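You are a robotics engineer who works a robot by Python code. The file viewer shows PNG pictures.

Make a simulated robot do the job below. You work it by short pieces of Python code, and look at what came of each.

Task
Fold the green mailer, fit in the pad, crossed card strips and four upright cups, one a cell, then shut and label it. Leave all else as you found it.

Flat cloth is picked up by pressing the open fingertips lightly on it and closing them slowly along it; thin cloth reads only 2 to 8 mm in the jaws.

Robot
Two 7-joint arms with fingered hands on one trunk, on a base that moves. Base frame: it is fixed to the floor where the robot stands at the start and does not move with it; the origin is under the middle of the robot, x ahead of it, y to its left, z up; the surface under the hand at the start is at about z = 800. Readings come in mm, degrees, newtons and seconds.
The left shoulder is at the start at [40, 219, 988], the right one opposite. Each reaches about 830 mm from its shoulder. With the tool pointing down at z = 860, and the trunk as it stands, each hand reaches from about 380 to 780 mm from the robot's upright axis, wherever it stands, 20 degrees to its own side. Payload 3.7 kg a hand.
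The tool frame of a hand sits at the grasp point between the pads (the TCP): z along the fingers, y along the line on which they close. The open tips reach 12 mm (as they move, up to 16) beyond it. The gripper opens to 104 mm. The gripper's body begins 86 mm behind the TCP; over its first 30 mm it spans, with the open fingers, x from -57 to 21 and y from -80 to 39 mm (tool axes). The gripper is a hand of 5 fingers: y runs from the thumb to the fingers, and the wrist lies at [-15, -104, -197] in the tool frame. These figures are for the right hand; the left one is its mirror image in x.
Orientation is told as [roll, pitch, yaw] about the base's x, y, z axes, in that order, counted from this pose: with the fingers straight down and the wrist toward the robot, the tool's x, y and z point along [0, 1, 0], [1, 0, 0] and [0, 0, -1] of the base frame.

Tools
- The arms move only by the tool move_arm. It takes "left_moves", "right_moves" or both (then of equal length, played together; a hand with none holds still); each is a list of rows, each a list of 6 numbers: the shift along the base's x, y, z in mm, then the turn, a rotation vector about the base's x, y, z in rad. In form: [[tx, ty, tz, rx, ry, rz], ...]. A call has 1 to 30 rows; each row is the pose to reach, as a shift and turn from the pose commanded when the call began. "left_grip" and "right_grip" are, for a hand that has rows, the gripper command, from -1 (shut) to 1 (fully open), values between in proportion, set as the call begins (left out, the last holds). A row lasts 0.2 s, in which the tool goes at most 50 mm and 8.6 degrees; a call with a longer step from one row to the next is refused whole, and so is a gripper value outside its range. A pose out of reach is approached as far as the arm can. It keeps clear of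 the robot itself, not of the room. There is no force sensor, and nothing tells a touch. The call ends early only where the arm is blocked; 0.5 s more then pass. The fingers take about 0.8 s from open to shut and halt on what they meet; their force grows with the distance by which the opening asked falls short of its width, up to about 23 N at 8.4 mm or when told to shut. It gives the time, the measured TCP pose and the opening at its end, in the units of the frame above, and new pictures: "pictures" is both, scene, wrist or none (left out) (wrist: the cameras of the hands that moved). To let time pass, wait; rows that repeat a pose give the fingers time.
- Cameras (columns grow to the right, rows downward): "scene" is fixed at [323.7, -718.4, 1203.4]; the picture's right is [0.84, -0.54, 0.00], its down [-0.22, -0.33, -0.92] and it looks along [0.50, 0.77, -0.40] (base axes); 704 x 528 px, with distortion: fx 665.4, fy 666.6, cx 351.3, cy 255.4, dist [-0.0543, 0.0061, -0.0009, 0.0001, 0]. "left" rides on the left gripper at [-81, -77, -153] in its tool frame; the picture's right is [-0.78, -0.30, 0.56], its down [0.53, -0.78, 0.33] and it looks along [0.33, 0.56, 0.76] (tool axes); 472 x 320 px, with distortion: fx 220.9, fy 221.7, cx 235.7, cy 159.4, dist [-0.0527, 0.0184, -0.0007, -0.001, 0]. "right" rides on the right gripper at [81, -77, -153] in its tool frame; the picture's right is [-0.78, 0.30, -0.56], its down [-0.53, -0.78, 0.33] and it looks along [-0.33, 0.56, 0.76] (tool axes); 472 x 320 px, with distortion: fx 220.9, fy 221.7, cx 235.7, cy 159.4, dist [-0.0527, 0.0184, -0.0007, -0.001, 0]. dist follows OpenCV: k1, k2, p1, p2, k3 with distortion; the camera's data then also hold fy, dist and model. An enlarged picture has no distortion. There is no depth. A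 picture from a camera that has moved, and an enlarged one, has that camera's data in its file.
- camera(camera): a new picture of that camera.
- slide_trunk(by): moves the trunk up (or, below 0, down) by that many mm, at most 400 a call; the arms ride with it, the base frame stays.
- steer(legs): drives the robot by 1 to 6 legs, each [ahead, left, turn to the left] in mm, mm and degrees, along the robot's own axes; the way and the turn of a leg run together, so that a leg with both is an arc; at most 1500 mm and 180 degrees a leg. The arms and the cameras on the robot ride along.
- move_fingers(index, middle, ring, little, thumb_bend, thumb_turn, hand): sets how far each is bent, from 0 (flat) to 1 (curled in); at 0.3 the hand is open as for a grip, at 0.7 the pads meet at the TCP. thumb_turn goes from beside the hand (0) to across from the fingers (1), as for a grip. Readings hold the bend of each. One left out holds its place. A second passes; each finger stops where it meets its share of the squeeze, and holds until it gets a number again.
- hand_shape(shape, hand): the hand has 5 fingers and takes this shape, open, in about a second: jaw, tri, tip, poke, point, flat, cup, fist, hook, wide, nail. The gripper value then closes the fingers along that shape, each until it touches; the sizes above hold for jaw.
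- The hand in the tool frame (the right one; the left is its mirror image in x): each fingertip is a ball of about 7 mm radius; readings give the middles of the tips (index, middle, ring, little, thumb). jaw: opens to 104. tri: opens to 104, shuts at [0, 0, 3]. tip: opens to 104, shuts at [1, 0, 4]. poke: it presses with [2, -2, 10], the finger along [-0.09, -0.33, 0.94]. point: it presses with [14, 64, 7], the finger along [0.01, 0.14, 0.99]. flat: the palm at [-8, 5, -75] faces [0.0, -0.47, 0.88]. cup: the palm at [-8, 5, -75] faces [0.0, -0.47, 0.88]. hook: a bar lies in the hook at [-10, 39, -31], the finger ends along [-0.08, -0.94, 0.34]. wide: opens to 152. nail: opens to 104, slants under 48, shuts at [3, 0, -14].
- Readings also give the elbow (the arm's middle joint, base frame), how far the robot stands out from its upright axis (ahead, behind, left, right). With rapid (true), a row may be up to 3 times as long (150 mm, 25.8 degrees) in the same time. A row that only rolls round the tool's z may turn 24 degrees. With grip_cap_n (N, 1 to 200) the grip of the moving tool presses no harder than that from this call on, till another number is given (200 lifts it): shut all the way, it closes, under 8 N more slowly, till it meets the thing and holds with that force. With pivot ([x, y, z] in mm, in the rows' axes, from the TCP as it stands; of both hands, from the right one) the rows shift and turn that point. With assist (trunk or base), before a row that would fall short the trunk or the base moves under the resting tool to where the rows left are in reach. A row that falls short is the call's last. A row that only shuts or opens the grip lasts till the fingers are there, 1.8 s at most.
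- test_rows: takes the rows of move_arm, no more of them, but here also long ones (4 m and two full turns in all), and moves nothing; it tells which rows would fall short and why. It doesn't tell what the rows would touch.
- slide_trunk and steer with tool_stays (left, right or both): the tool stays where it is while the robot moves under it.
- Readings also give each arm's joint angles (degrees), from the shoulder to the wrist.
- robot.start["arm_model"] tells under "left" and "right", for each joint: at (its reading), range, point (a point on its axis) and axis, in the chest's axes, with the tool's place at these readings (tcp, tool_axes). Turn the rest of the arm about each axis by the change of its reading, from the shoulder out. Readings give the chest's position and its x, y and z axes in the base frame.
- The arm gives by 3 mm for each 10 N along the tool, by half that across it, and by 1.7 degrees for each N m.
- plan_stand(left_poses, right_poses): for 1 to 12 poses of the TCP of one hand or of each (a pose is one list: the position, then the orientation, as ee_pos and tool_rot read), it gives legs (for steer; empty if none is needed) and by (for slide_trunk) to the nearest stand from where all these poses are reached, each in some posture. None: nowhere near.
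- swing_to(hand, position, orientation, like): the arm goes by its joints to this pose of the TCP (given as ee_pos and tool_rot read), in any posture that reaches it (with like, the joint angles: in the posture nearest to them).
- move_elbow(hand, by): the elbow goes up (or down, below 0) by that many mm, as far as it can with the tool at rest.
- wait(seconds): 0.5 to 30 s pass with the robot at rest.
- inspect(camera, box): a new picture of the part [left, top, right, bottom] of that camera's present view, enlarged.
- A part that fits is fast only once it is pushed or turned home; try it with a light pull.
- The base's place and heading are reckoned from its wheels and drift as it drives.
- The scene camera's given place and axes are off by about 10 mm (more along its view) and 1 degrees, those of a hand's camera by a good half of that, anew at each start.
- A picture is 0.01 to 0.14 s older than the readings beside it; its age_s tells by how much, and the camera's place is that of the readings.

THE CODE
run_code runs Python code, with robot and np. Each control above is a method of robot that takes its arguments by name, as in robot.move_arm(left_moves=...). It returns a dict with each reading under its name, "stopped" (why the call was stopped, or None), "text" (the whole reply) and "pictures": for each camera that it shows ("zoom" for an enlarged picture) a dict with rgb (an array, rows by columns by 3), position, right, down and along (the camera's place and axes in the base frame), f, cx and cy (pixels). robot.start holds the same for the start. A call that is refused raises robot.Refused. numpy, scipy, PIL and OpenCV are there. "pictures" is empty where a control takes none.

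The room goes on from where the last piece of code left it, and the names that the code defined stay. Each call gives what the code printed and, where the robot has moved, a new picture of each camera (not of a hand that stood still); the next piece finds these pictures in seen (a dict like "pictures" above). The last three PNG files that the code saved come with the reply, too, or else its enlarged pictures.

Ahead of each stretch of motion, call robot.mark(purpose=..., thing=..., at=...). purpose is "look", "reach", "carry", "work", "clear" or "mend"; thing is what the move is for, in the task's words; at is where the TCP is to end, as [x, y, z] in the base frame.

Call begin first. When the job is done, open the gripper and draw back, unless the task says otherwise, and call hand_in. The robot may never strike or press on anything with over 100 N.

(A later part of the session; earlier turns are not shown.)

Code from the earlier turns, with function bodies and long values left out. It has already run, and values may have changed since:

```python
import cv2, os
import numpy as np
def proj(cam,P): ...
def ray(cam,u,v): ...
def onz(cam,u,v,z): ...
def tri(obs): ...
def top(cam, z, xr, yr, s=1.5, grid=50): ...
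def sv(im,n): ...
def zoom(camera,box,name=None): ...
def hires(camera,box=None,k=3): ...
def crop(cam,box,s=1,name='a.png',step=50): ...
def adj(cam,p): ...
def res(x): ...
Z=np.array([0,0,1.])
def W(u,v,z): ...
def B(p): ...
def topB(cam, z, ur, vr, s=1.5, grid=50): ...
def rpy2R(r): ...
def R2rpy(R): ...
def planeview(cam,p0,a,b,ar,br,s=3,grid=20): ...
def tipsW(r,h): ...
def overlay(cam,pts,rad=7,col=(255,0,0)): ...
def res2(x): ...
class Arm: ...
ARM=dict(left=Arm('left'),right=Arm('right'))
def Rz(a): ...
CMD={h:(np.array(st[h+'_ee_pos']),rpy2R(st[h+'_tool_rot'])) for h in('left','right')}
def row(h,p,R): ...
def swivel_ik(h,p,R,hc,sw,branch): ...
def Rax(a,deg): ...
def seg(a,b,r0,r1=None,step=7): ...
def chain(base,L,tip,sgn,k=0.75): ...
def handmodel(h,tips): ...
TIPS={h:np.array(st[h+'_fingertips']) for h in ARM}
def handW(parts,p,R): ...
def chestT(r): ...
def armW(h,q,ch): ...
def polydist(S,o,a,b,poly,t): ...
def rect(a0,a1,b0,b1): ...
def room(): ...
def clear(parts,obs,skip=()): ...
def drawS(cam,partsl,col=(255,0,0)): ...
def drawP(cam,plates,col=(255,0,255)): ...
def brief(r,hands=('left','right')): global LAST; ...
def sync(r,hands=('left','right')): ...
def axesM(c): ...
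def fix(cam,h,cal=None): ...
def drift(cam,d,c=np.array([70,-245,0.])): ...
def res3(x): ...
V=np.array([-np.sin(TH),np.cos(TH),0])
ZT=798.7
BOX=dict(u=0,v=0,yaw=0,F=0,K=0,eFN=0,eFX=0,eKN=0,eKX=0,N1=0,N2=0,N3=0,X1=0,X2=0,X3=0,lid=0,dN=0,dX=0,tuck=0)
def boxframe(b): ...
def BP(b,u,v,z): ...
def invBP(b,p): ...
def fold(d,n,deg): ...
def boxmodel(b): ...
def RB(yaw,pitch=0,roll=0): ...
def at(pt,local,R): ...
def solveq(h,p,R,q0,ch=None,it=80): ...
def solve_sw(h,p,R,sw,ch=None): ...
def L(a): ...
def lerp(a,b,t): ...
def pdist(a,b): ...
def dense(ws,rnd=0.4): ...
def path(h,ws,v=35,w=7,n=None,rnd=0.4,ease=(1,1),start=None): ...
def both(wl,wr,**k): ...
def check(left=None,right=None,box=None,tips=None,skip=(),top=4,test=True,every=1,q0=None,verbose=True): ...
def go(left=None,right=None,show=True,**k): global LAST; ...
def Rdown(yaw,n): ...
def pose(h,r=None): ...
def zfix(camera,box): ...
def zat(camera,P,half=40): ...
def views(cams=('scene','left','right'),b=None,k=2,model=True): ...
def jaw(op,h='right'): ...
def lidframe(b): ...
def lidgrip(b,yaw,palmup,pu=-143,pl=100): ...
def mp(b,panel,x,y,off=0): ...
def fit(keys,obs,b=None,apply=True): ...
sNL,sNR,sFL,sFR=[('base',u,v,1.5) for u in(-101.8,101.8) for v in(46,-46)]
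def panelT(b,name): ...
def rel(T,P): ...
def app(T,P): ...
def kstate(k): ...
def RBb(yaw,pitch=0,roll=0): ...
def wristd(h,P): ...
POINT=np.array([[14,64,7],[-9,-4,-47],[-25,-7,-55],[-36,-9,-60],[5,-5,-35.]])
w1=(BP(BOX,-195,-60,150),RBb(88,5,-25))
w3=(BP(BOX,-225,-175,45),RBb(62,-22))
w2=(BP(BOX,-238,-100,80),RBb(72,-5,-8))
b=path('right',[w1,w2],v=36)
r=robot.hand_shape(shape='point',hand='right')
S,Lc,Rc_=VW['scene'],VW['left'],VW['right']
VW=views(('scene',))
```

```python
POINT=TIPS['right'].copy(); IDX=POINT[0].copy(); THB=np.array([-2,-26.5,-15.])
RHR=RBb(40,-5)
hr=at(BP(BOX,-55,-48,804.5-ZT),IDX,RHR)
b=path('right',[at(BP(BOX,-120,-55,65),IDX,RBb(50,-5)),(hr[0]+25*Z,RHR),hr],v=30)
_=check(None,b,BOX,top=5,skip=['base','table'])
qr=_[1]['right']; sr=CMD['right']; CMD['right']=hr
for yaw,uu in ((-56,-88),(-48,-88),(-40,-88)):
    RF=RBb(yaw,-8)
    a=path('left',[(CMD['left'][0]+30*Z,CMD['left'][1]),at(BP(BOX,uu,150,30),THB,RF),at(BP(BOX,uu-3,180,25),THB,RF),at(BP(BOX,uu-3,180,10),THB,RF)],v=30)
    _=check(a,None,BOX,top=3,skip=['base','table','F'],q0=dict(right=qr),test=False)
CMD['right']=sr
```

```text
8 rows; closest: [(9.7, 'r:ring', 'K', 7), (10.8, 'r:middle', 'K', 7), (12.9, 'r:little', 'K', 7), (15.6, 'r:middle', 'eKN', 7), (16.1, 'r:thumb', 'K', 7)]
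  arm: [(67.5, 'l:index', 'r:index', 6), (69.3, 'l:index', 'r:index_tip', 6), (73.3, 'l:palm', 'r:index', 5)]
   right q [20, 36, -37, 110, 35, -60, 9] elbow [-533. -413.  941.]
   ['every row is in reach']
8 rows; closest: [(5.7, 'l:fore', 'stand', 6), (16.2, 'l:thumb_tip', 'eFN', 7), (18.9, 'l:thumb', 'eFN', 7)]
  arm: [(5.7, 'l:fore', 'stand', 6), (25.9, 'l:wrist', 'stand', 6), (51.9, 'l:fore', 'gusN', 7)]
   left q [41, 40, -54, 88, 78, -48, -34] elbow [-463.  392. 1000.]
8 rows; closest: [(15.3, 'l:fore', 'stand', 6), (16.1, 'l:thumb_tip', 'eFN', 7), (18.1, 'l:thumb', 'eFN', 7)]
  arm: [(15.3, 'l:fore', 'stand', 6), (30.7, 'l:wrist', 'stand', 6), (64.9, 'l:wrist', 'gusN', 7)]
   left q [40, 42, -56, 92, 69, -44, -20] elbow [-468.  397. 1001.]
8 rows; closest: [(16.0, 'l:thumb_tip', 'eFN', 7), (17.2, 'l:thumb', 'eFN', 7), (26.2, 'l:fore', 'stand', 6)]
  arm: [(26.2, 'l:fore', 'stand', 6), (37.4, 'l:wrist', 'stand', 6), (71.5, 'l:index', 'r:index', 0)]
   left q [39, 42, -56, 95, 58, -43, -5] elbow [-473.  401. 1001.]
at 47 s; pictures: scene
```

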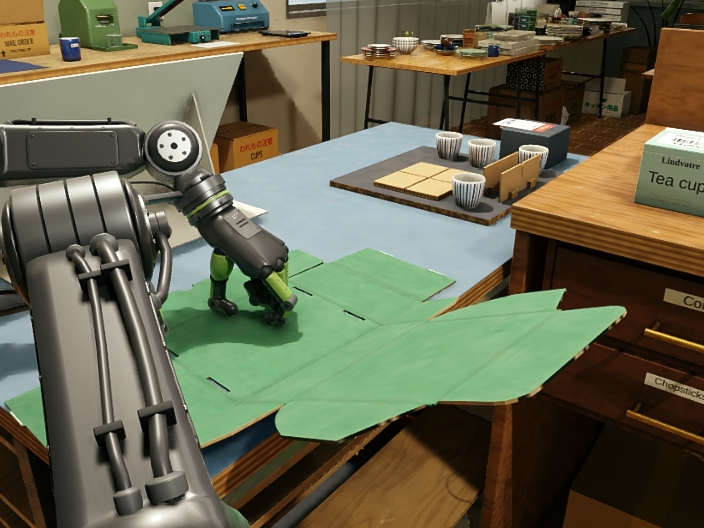

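```python
RF=RBb(-50,-8,10); UU=-93
CMD['right']=hr
a=path('left',[(CMD['left'][0]+28*Z,CMD['left'][1]),at(BP(BOX,UU+15,140,30),THB,RF),at(BP(BOX,UU-5,179,24),THB,RF),at(BP(BOX,UU-5,179,9.0),THB,RF)],v=30)
wl,_=check(a,None,BOX,top=3,skip=['base','table','F'],q0=dict(right=qr),test=False)
CMD['right']=sr
if min(w[0] for w in wl if w[2]=='stand')>25:
    robot.mark(purpose='reach',thing='base of the green mailer',at=L(hr[0]))
    r=go(None,b); print(r['right_fingertips'][0])
    robot.mark(purpose='reach',thing='front wall of the green mailer',at=L(a[-1][0]))
    r=go(a); print(r['left_fingertips'], invBP(BOX,tipsW(r,'left'))[[0,4]].round(1))
    VW=views(('scene','left','right'))
```

```text
8 rows; closest: [(11.7, 'l:thumb_tip', 'eFN', 7), (15.1, 'l:thumb', 'eFN', 7), (34.7, 'l:middle', 'eFN', 7)]
  arm: [(34.9, 'l:fore', 'stand', 2), (49.6, 'l:wrist', 'stand', 6), (71.3, 'l:index', 'r:index', 0)]
   left q [39, 44, -59, 99, 53, -41, -11] elbow [-477.  406. 1003.]
t 49.1 stopped: None robot [67.7, -245.5, 19.3] chest [69.7, -245.5, 1183.1]
  right B [-219.  -148.4  801. ] rpyB [ 0.1 -5.1 34.2] open 96.1 q [20, 36, -38, 111, 35, -60, 10] elbowB [-533. -415.  942.]
   right lag [-1.1 -1.   2.3] deg 0.1 tipsB [[-174.7, -101.0, 806.8], [-223.3, -163.5, 857.4], [-218.1, -177.8, 863.2], [-211.4, -188.7, 866.9], [-205.7, -116.9, 830.8]]
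[14.4, 63.5, -0.1]
t 51.8 stopped: None robot [67.7, -245.5, 19.3] chest [70.2, -244.2, 1185.7]
  left B [-174.3  106.9  798.1] rpyB [ 10.   -7.9 -55.9] open 40.4 q [38, 43, -58, 99, 52, -42, -12] elbowB [-476.  402. 1000.]
   left lag [-0.8 -2.6  1. ] deg 0.2 tipsB [[-163.6, 83.5, 815.3], [-179.9, 116.3, 844.6], [-170.3, 127.7, 855.1], [-164.3, 136.4, 863.8], [-194.1, 128.4, 808.6]]
[[-1.8, 27.5, -14.1], [8.9, -4.5, -46.7], [24.9, -7.0, -55.0], [36.2, -9.7, -62.3], [-1.7, -27.2, -14.9]] [[-63.8 135.4  16.6]
 [-98.6 177.1   9.9]]
at 52 s; pictures: scene, right, left, a.png, b.png, c.png
```

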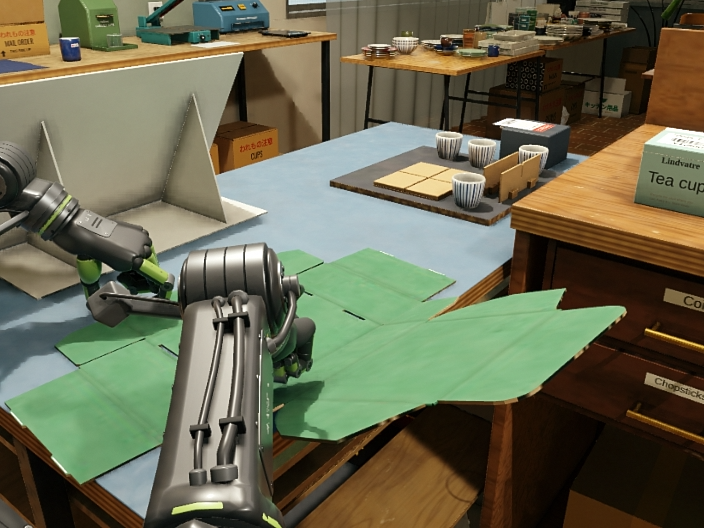

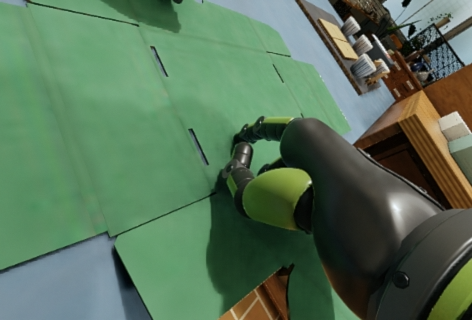

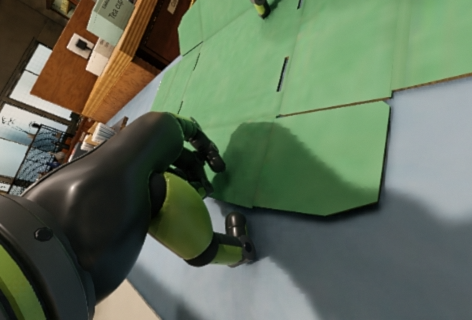

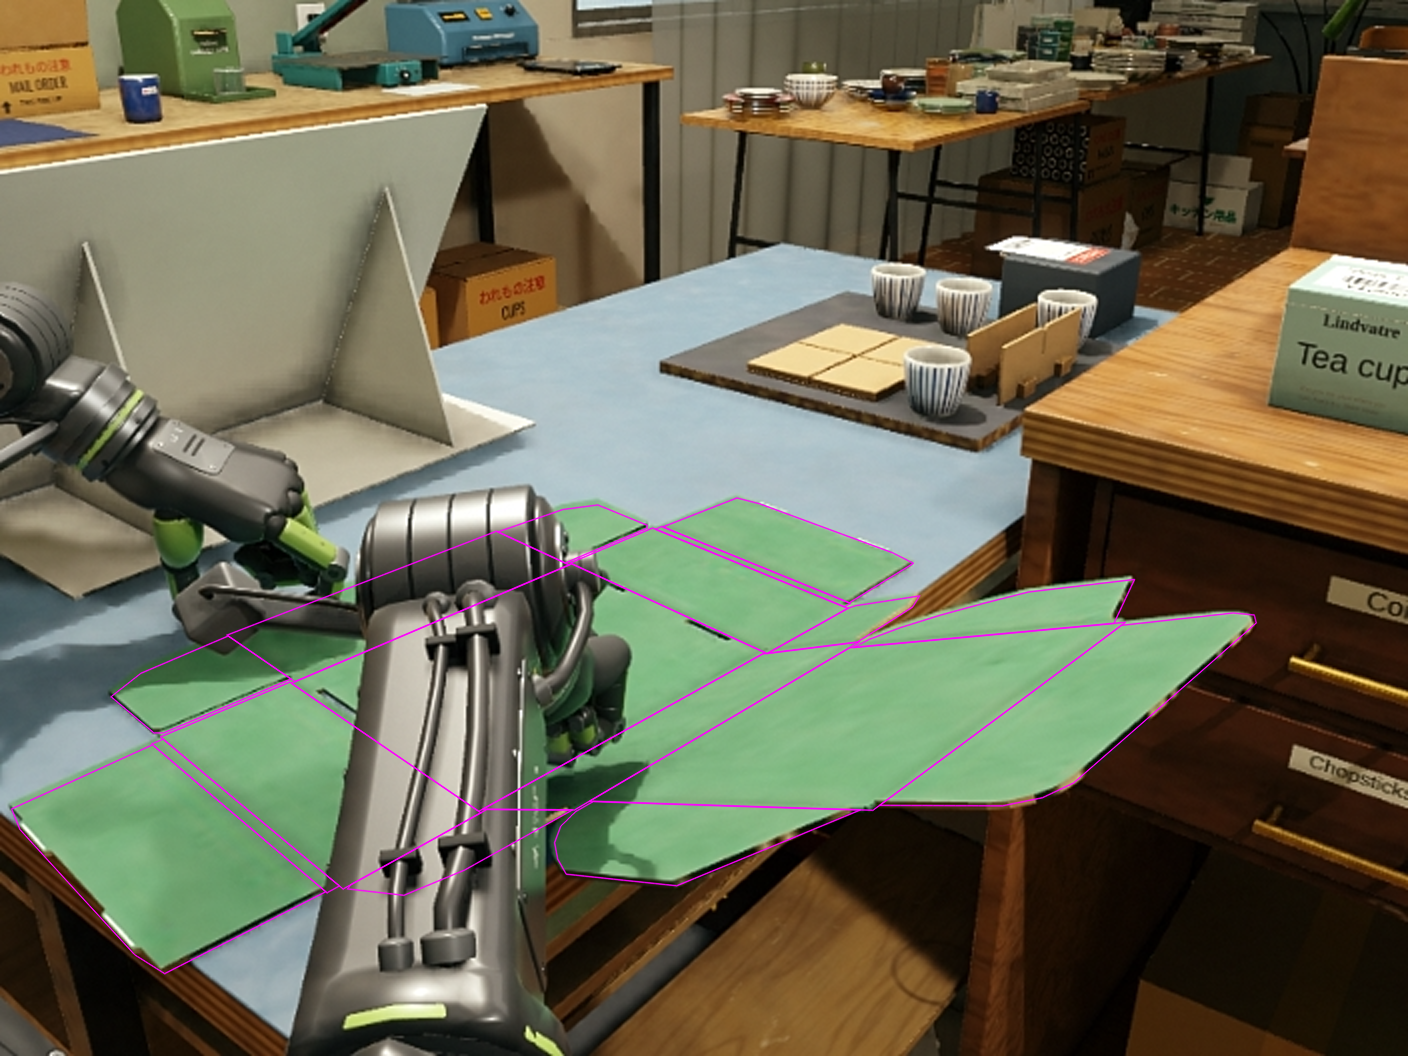

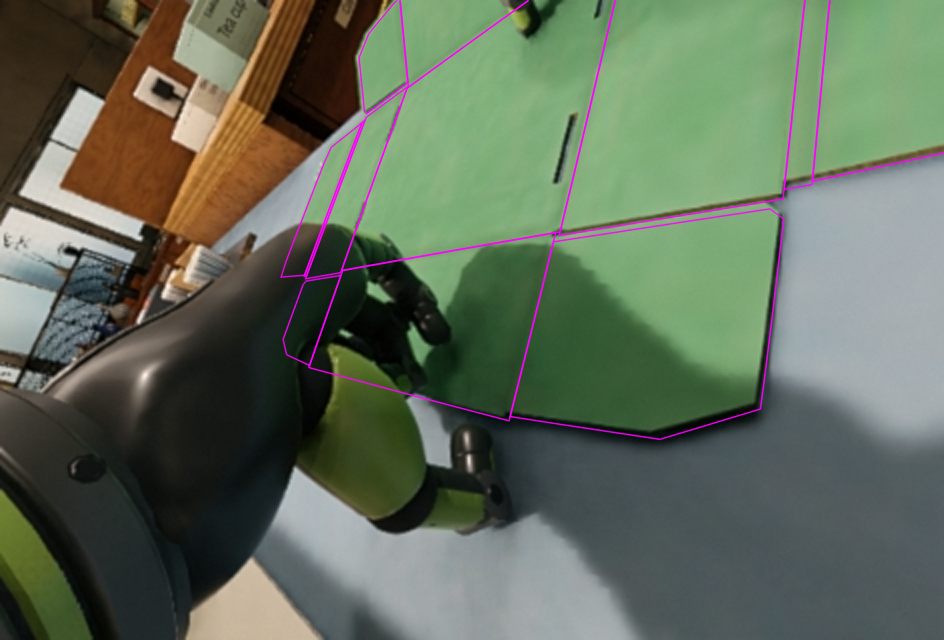

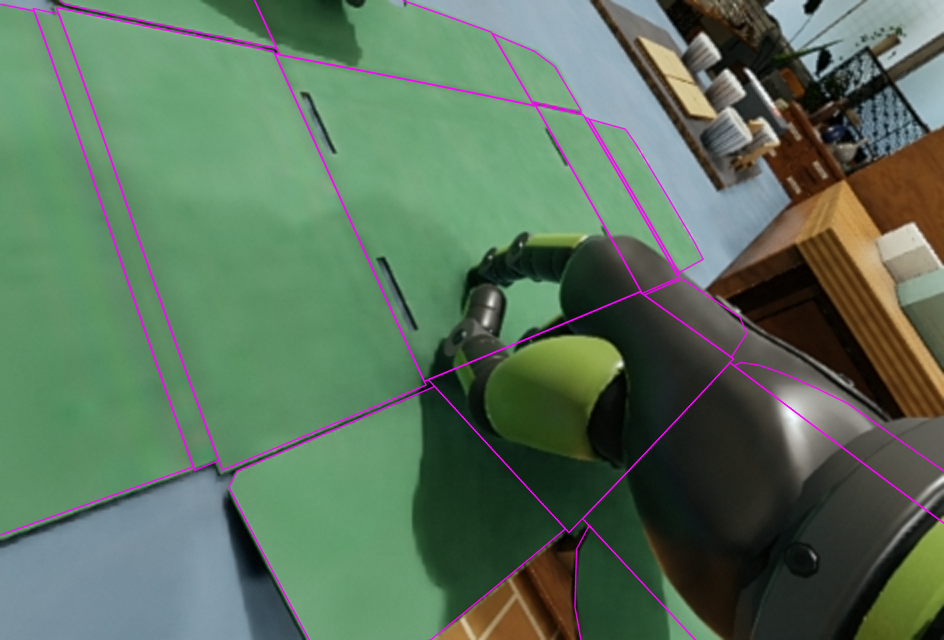

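```python
hr=(CMD['right'][0]-2*Z,CMD['right'][1])
a=[at(BP(BOX,UU-4,177,8.0),THB,RF),at(BP(BOX,UU-1,171,8.0),THB,RF),at(BP(BOX,UU+2,165,8.0),THB,RF)]
robot.mark(purpose='work',thing='front wall of the green mailer',at=L(a[-1][0]))
r=go(a,[hr]); print(r['left_fingertips'], invBP(BOX,tipsW(r,'left'))[[0,4]].round(1))
z=zat('left',tipsW(r,'left')[4],45); sv(cv2.resize(drawP(z,boxmodel(BOX))['rgb'],None,fx=2,fy=2,interpolation=cv2.INTER_CUBIC),'a.png')
```

```text
t 52.9 stopped: None robot [67.7, -245.4, 19.3] chest [69.7, -244.5, 1186.3]
  left B [-168.6   94.6  798.2] rpyB [ 10.1  -7.6 -55.9] open 40.4 q [39, 41, -58, 98, 51, -44, -11] elbowB [-469.  396.  998.]
  right B [-216.4 -147.5  802. ] rpyB [-0.1 -5.7 34.1] open 96.1 q [20, 36, -38, 110, 35, -59, 10] elbowB [-534. -416.  942.]
   left lag [-0.5 -0.2  2.1] deg 0.4 tipsB [[-157.8, 71.2, 815.3], [-174.1, 103.9, 844.7], [-164.5, 115.1, 855.3], [-158.5, 123.9, 864.0], [-187.9, 119.0, 808.3]]
   right lag [ 1.4 -0.1  5.3] deg 0.7 tipsB [[-171.8, -101.3, 808.6], [-221.4, -162.7, 858.3], [-216.3, -177.1, 864.1], [-209.6, -188.0, 867.9], [-203.4, -116.1, 832.0]]
[[-1.8, 27.5, -14.1], [8.9, -4.5, -46.7], [24.9, -7.0, -55.0], [36.2, -9.7, -62.3], [0.1, -29.4, -14.3]] [[-56.8 123.8  16.6]
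 [-91.6 168.3   9.6]]
at 53 s; pictures: scene, left, a.png
```

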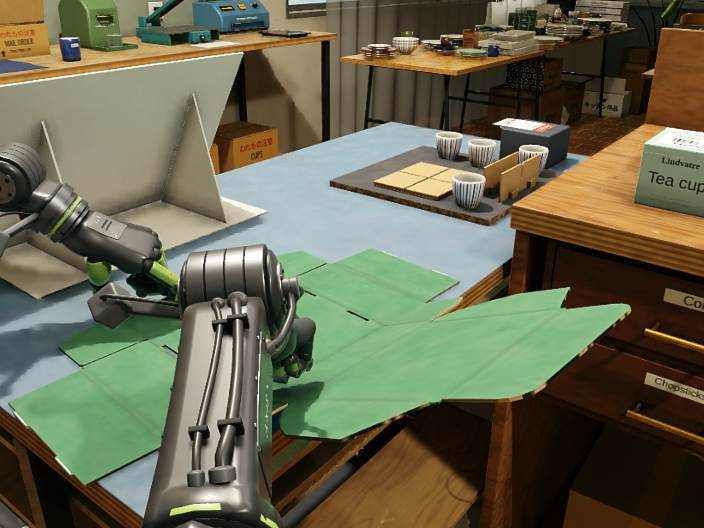

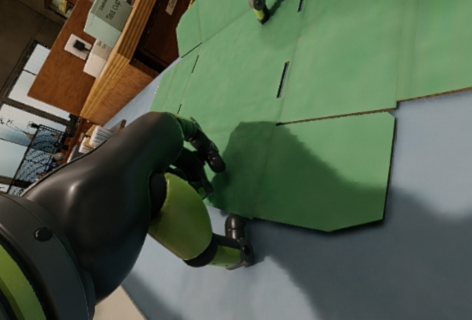

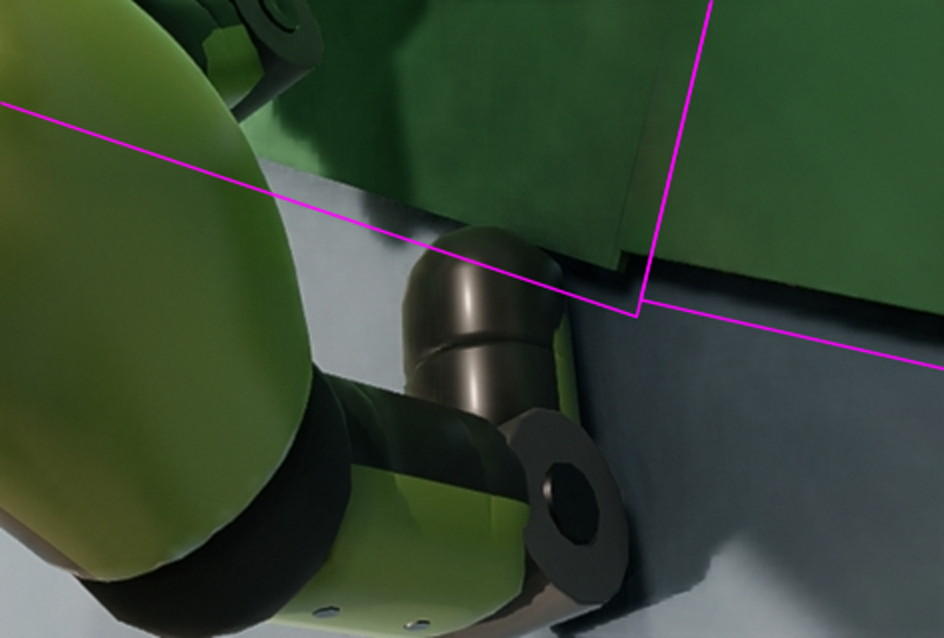

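```python
def fball(th,r=73.5,uu=UU+2): t=np.radians(th); return BP(BOX,uu,86.3+r*np.cos(t)+5.2,9.0+r*np.sin(t))
a=[at(fball(t),THB,RF) for t in (3,8,15,23,31,36)]
robot.mark(purpose='work',thing='front wall of the green mailer',at=L(a[-1][0]))
r=go(a); print(r['left_fingertips'], invBP(BOX,tipsW(r,'left'))[[0,4]].round(1))
VW=views(('left','right'),dict(BOX,F=36))
z=zat('left',tipsW(r,'left')[4],45); sv(z['rgb'],'c.png')
```

```text
t 55.3 stopped: None robot [67.7, -245.5, 19.3] chest [71.2, -244.6, 1186.5]
  left B [-171.7   80.   840.1] rpyB [ 10.   -7.9 -55.9] open 38.9 q [42, 41, -56, 103, 50, -50, -6] elbowB [-459.  390. 1007.]
   left lag [-2.3 -0.9 -0.2] deg 0.2 tipsB [[-161.0, 56.6, 857.3], [-177.3, 89.4, 886.6], [-167.7, 100.8, 897.1], [-161.8, 109.5, 905.8], [-190.1, 102.7, 850.6]]
[[-1.8, 27.5, -14.1], [8.9, -4.5, -46.7], [24.9, -7.0, -55.0], [36.2, -9.7, -62.3], [0.0, -27.4, -14.6]] [[-58.5 108.9  58.6]
 [-92.1 151.9  51.9]]
at 55 s; pictures: scene, left, a.png, b.png, c.png
```

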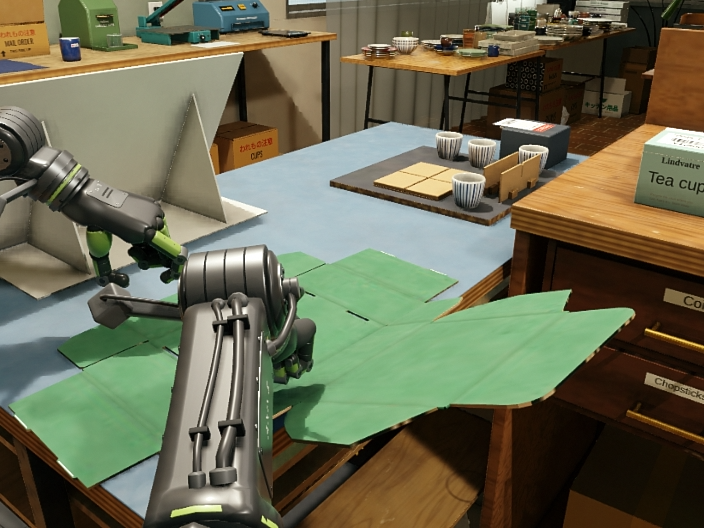

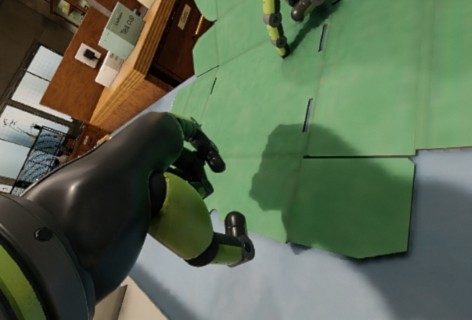

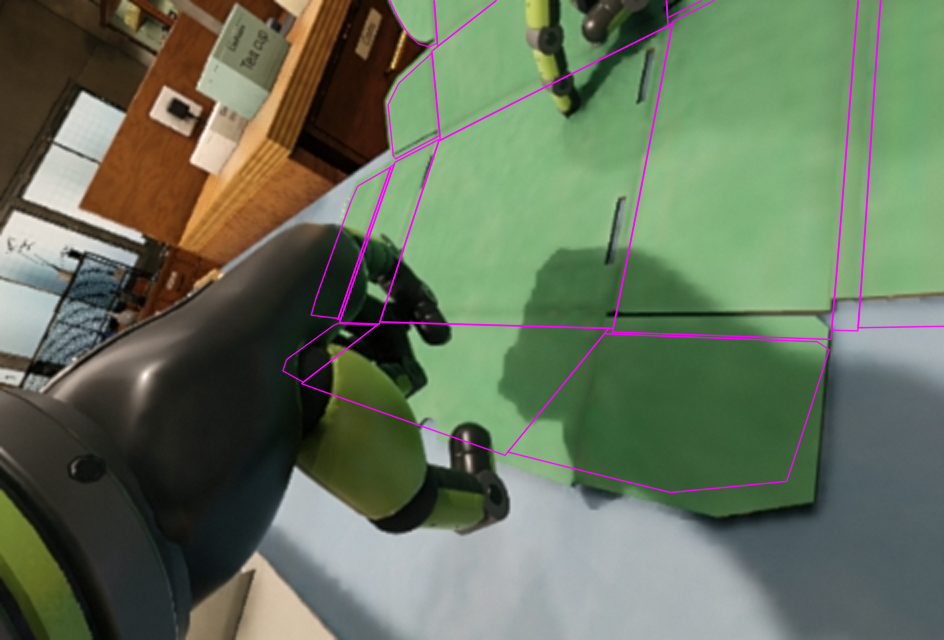

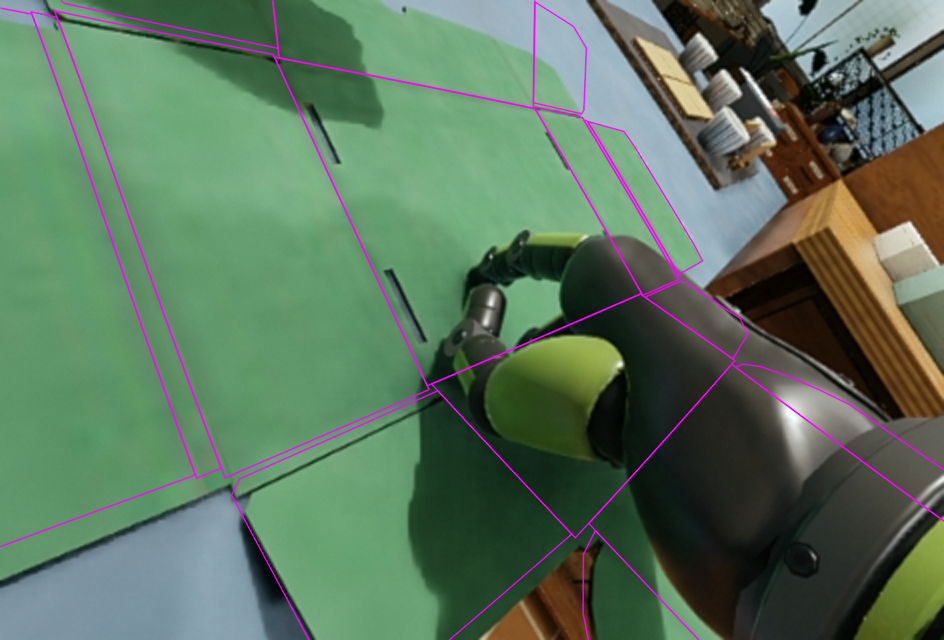

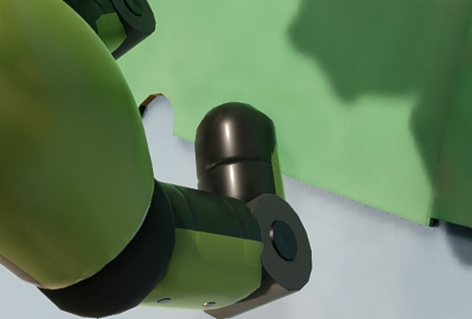

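```python
Lc,Rc_=VW['left'],VW['right']
_=fit(['u','v','yaw'],[(Lc,2,(615,230),sNL),(Lc,2,(646,75),sNR),(Rc_,2,(323,133),sNL),(Rc_,2,(405,306),sNR),(Lc,2,(813,502),('eFN',81.7,60.3,1.5)),(Lc,2,(574,481),('F',-105,78.1,1.5))])
RF=RBb(-48,-27,6); RP=RBb(28,0,-12)
ear=lambda dn: mp(BOX,'eKN',20,62,dn)
b=path('right',[(CMD['right'][0]+30*Z,CMD['right'][1]),at(ear(8.5)+28*Z,IDX,RP),at(ear(8.5),IDX,RP),at(ear(8.5-15),IDX,RP)],v=22)
a=path('left',[at(BP(BOX,-97,178,45),THB,RBb(-48,-20,8)),at(BP(BOX,-98,183,17),THB,RF)],v=22)
wl,_=check(a,b,BOX,top=10,skip=['base',('index_tip','eKN'),('index','eKN')])
```

```text
{'u': -113.0, 'v': -64.8, 'yaw': -5.4} res mm [1.5 1.2 1.7 2.3 0.5 2.7]
10 rows; closest: [(-1.2, 'r:ring', 'dN', 9), (4.6, 'r:little', 'dN', 9), (5.8, 'r:thumb_tip', 'eKN', 9), (6.2, 'r:thumb', 'eKN', 9), (6.5, 'l:thumb', 'table', 4), (6.8, 'r:middle', 'dN', 9), (8.8, 'r:index_tip', 'table', 0), (8.9, 'l:thumb_tip', 'table', 4), (13.5, 'r:index', 'K', 9), (13.9, 'r:index_tip', 'K', 8)]
  arm: [(40.9, 'l:fore', 'stand', 1), (42.8, 'l:wrist', 'stand', 2), (132.0, 'l:index', 'r:index', 0)]
   left q [32, 49, -58, 99, 72, -16, -26] elbow [-508.  429. 1007.]
   right q [6, 49, -33, 133, 17, -74, 27] elbow [-598. -472.  976.]
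Traceback (most recent call last):
  File "code50", line 8, in <module>
    wl,_=check(a,b,BOX,top=10,skip=['base',('index_tip','eKN'),('index','eKN')])
         ~~~~~^^^^^^^^^^^^^^^^^^^^^^^^^^^^^^^^^^^^^^^^^^^^^^^^^^^^^^^^^^^^^^^^^^
  File "code22", line 58, in check
    t=robot.test_rows(**{h+'_moves':[row(h,*x) for x in ps[h]] for h in ARM if ps[h]})['text']
      ~~~~~~~~~~~~~~~^^^^^^^^^^^^^^^^^^^^^^^^^^^^^^^^^^^^^^^^^^^^^^^^^^^^^^^^^^^^^^^^^
Refused: give rows for one hand, or as many for the one as for the other
at 55 s; pictures: none, as the robot has not moved
```

```python
robot.mark(purpose='mend',thing='front wall of the green mailer',at=L(b[-1][0]))
r=go(a,b); print(invBP(BOX,tipsW(r,'left'))[[0,4]].round(1))
VW=views()
```

```text
t 58.6 stopped: None robot [67.7, -245.5, 19.3] chest [71.0, -244.7, 1186.4]
  left B [-173.6  102.8  815.5] rpyB [  5.9 -26.9 -53.1] open 38.9 q [32, 49, -58, 99, 70, -17, -24] elbowB [-512.  429. 1008.]
  right B [-303.3 -234.9  826.6] rpyB [-11.7   0.3  23. ] open 0.2 q [7, 50, -33, 133, 19, -74, 26] elbowB [-596. -473.  975.]
   left lag [-1.  -1.6  0.9] deg 0.2 tipsB [[-165.2, 86.2, 840.3], [-185.6, 125.6, 855.7], [-177.5, 140.0, 863.4], [-172.9, 151.2, 869.7], [-193.3, 126.7, 816.1]]
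   right lag [ 1.2 -0.5  1.3] deg 0.5 tipsB [[-250.3, -198.7, 823.5], [-310.2, -235.8, 884.8], [-307.9, -249.2, 893.7], [-303.5, -260.0, 900.0], [-283.7, -200.8, 849.2]]
[[-66.1 145.5  41.6]
 [-97.9 183.1  17.4]]
at 59 s; pictures: scene, right, left, a.png, b.png, c.png
```

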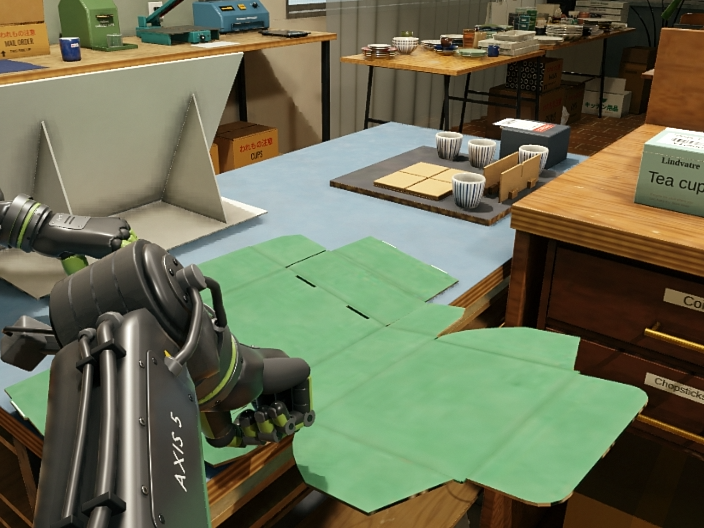

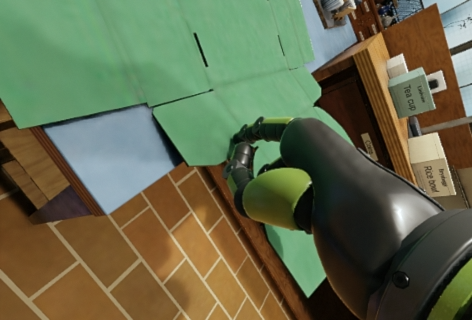

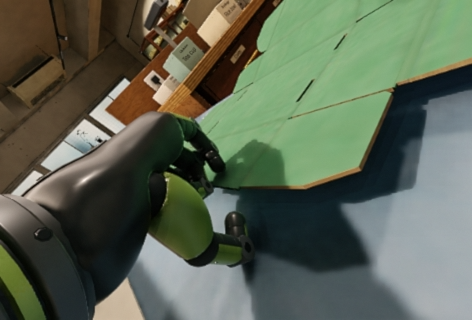

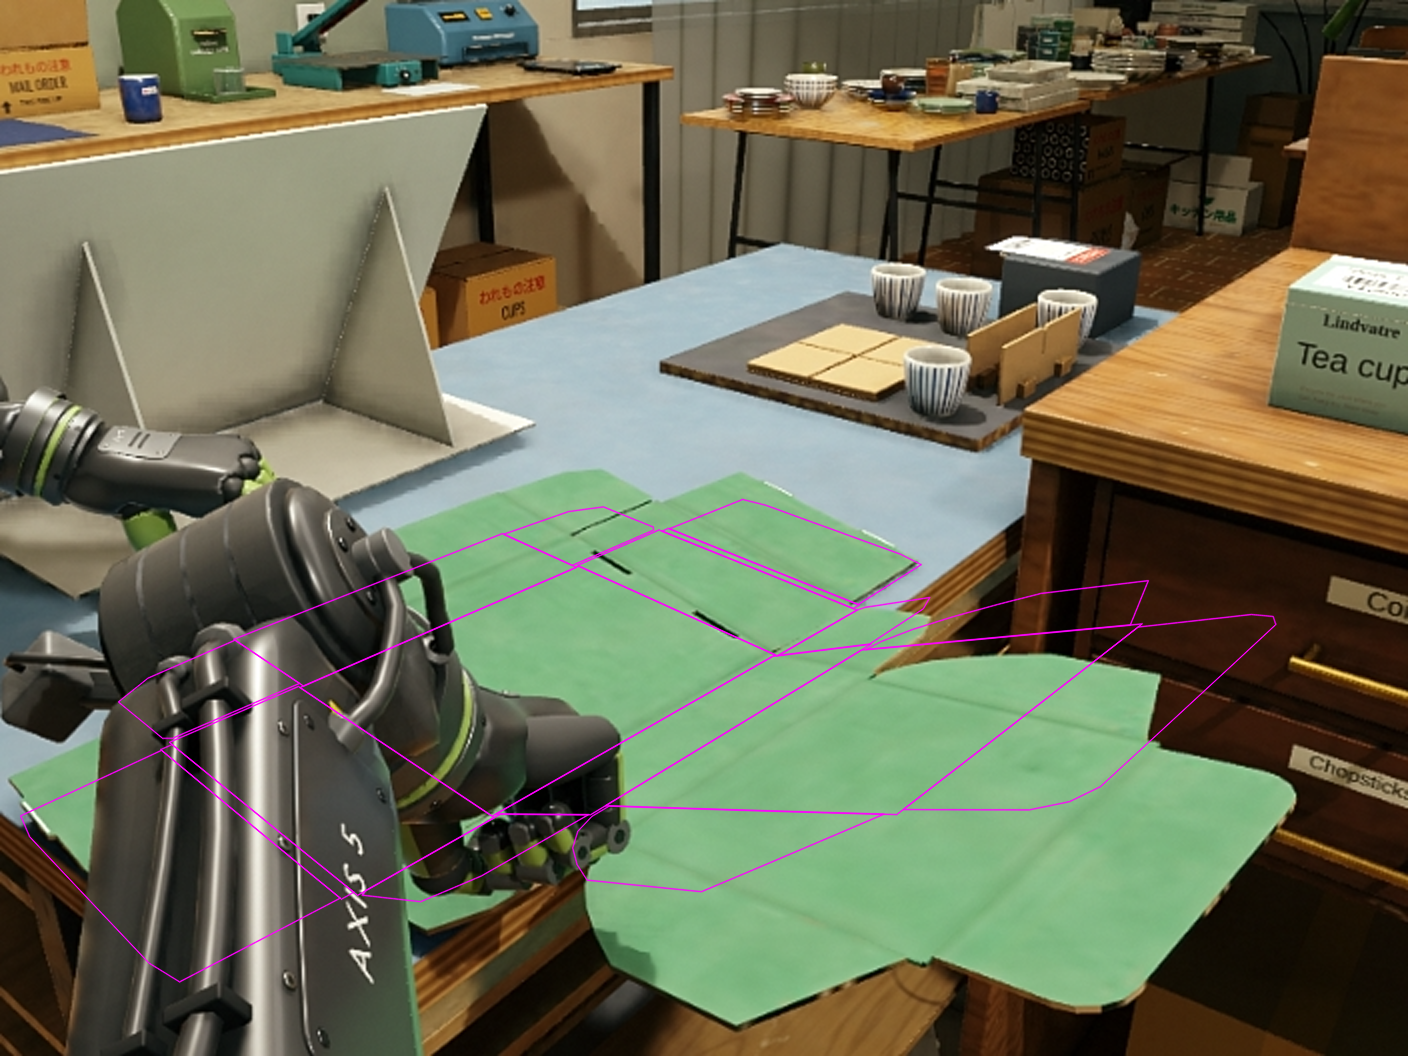

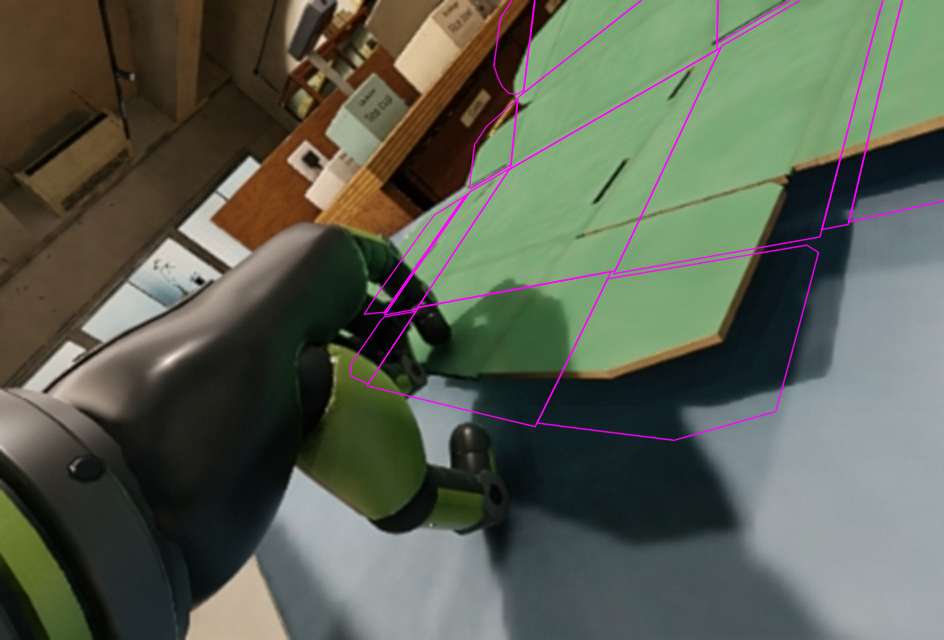

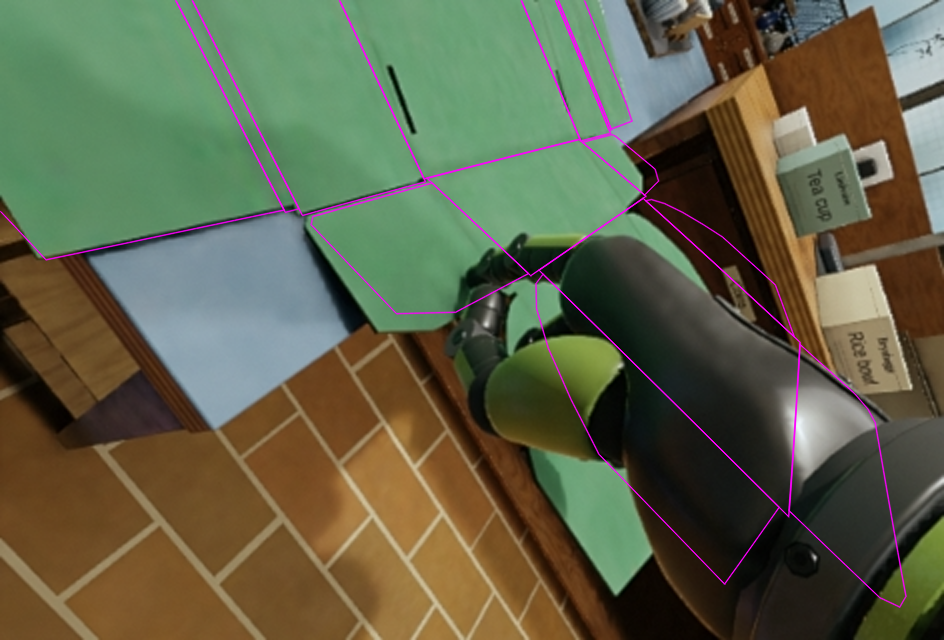

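```python
a=[at(BP(BOX,-95,172,16.5),THB,RF),at(BP(BOX,-90,158,16.5),THB,RF),at(BP(BOX,-87,148,16.5),THB,RF)]
robot.mark(purpose='work',thing='front wall of the green mailer',at=L(a[-1][0]))
r=go(a)
RHR=RBb(35,-5); hr=at(BP(BOX,-75,-42,803.3-ZT),IDX,RHR)
b=path('right',[(CMD['right'][0]+35*Z+8*V,CMD['right'][1]),(hr[0]+45*Z,RHR),hr],v=24)
wl,_=check(None,b,BOX,top=4,skip=['base','table'])
robot.mark(purpose='reach',thing='base of the green mailer',at=L(hr[0]))
r=go(None,b)
BOX.update(F=24); VW=views()
```

```text
t 59.6 stopped: None robot [67.7, -245.5, 19.3] chest [71.2, -245.0, 1186.4]
  left B [-167.4   66.5  813.7] rpyB [  5.9 -26.9 -53.1] open 38.9 q [31, 43, -54, 98, 59, -21, -17] elbowB [-501.  403.  984.]
   left lag [-2.5 -2.  -0.4] deg 0.2 tipsB [[-159.0, 50.0, 838.5], [-179.4, 89.3, 853.9], [-171.3, 103.7, 861.6], [-166.7, 115.0, 867.9], [-187.2, 90.5, 814.3]]
9 rows; closest: [(-4.2, 'r:index_tip', 'eKN', 0), (1.1, 'r:index', 'eKN', 0), (9.6, 'r:ring', 'dN', 0), (13.4, 'r:index_tip', 'K', 0)]
  arm: [(129.1, 'l:index', 'r:index', 6), (133.5, 'l:index', 'r:index_tip', 6)]
   right q [16, 36, -38, 115, 27, -62, 17] elbow [-550. -413.  937.]
   ['every row is in reach']
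t 61.9 stopped: None robot [67.7, -245.5, 19.3] chest [67.0, -246.4, 1185.8]
  right B [-239.5 -142.4  802.3] rpyB [ 0.  -6.4 30. ] open 0.0 q [16, 36, -37, 116, 27, -61, 17] elbowB [-553. -418.  936.]
   right lag [0.2 0.9 4.8] deg 1.4 tipsB [[-191.5, -99.0, 811.0], [-246.2, -157.7, 858.5], [-242.1, -172.4, 864.2], [-236.3, -183.8, 867.9], [-224.6, -112.3, 832.7]]
at 62 s; pictures: scene, right, left, a.png, b.png, c.png
```

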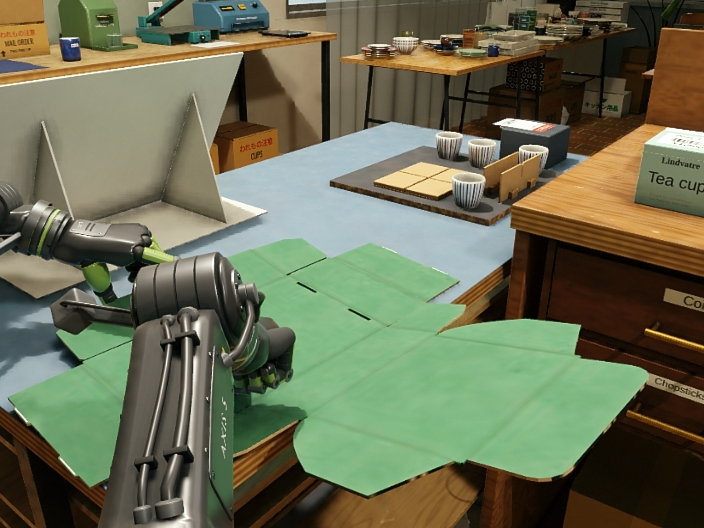

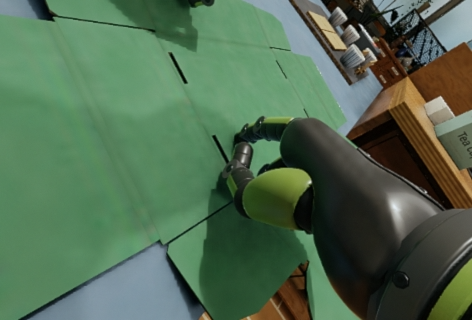

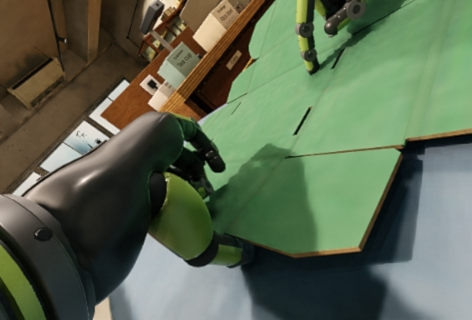

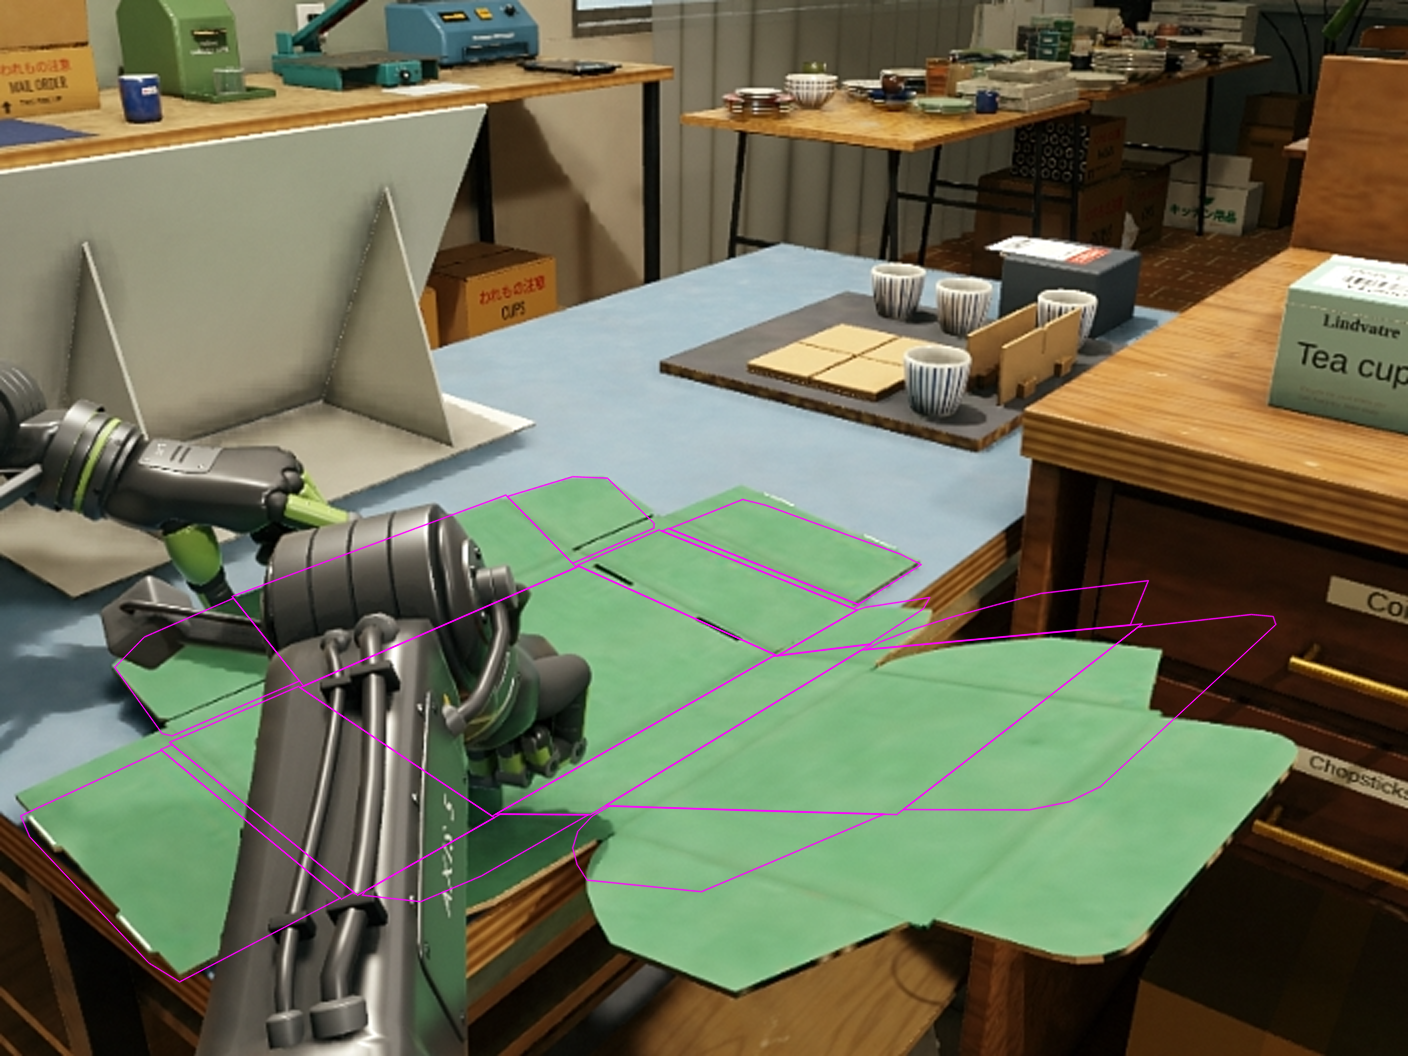

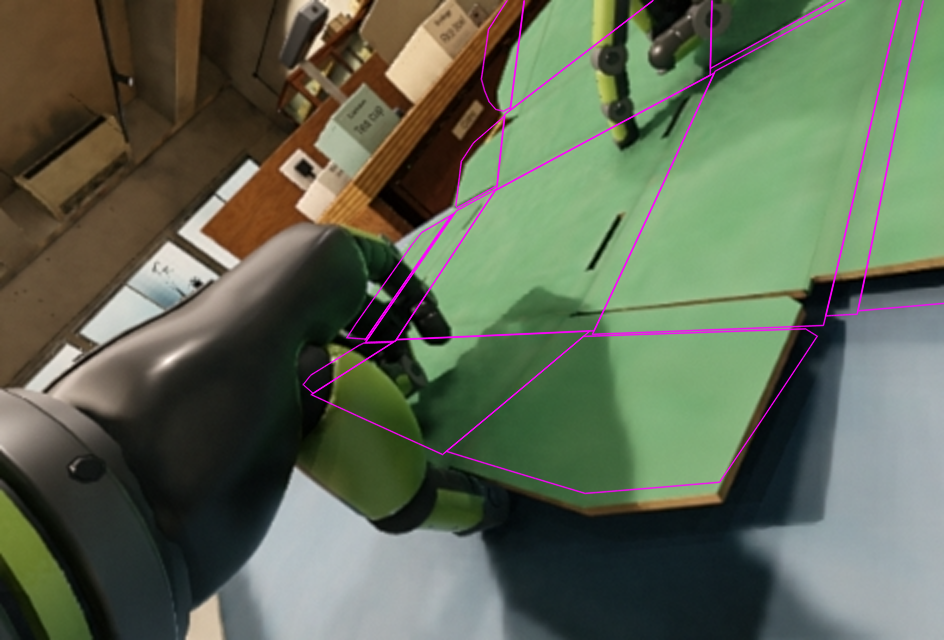

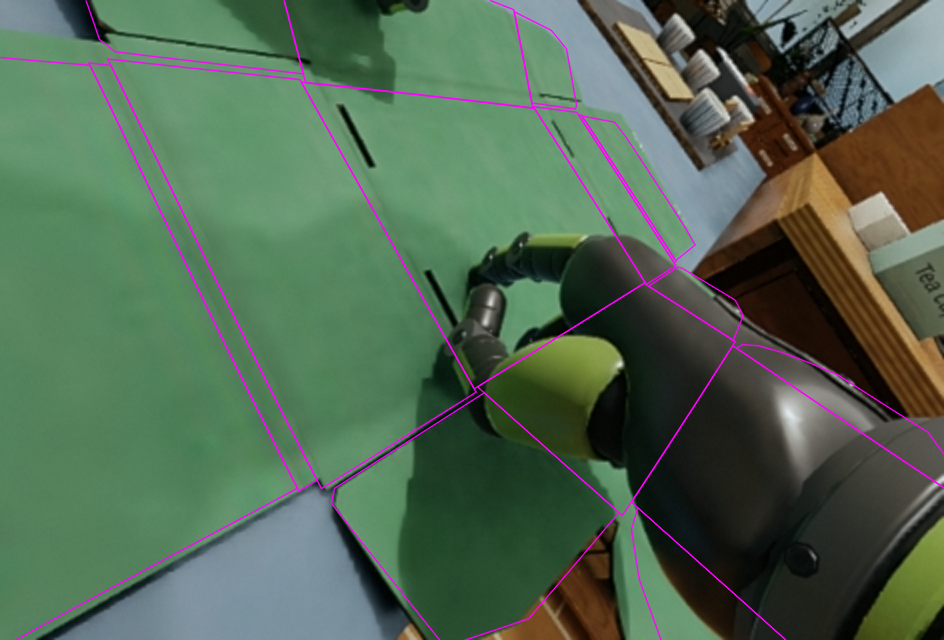

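```python
_boxmodel0=boxmodel
def boxmodel(b):
    P=_boxmodel0(b); t=b.get('tilt',0); t2=b.get('tilt2',0)
    if t or t2:
        o,a,c=boxframe(b); R=Rax(a,t)@Rax(c,t2); piv=o-86.3*np.sign(t)*c+107.3*np.sign(t2)*a-1.5*Z
        P={k:(R@(v[0]-piv)+piv,R@v[1],R@v[2],v[3],v[4]) for k,v in P.items()}
    return P
S,Lc,Rc_=VW['scene'],VW['left'],VW['right']
BOX.update(tilt=4,F=12,K=19)
_=fit(['u','v','yaw','tilt','F','K'],[(Lc,2,(605,241),sNL),(Lc,2,(675,118),sNR),(Rc_,2,(356,135),sNL),(S,2,(613,574),sFL),(S,2,(719,628),sFR),(S,2,(743,486),('X3',75.8,80.6,1.5)),(S,2,(17,795),('N3',75.8,80.6,1.5)),(Lc,2,(722,497),('eFN',81.7,60.3,1.5)),(Lc,2,(585,508),('eFN',58,72.7,1.5)),(S,2,(1161,650),('dX',69.5,138.5,1.5)),(S,2,(1163,711),('lid',96,170,1.5)),(S,2,(932,921),('lid',-96,170,1.5))])
brief(LAST); print(pose('left')[0]-CMD['left'][0],LAST['left_fingertips'][4],LAST['right_fingertips'][0])
```

```text
{'u': -112.0, 'v': -64.7, 'yaw': -5.1, 'tilt': 3.4, 'F': 8.6, 'K': 19.8} res mm [0.7 0.9 0.4 0.7 0.2 1.6 1.2 1.3 0.9 1.3 0.4 0.9]
t 61.9 stopped: None robot [67.7, -245.5, 19.3] chest [67.0, -246.4, 1185.8]
  left B [-168.5   69.1  814.3] rpyB [  6.1 -27.1 -53.3] open 40.4 q [31, 43, -55, 98, 59, -21, -17] elbowB [-503.  403.  984.]
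  right B [-239.5 -142.4  802.3] rpyB [ 0.  -6.4 30. ] open 0.0 q [16, 36, -37, 116, 27, -61, 17] elbowB [-553. -418.  936.]
[-3.62264435 -0.68722812  0.17486313] [0.0, -27.4, -14.6] [13.6, 63.9, -1.6]
at 62 s; pictures: none, as the robot has not moved
```

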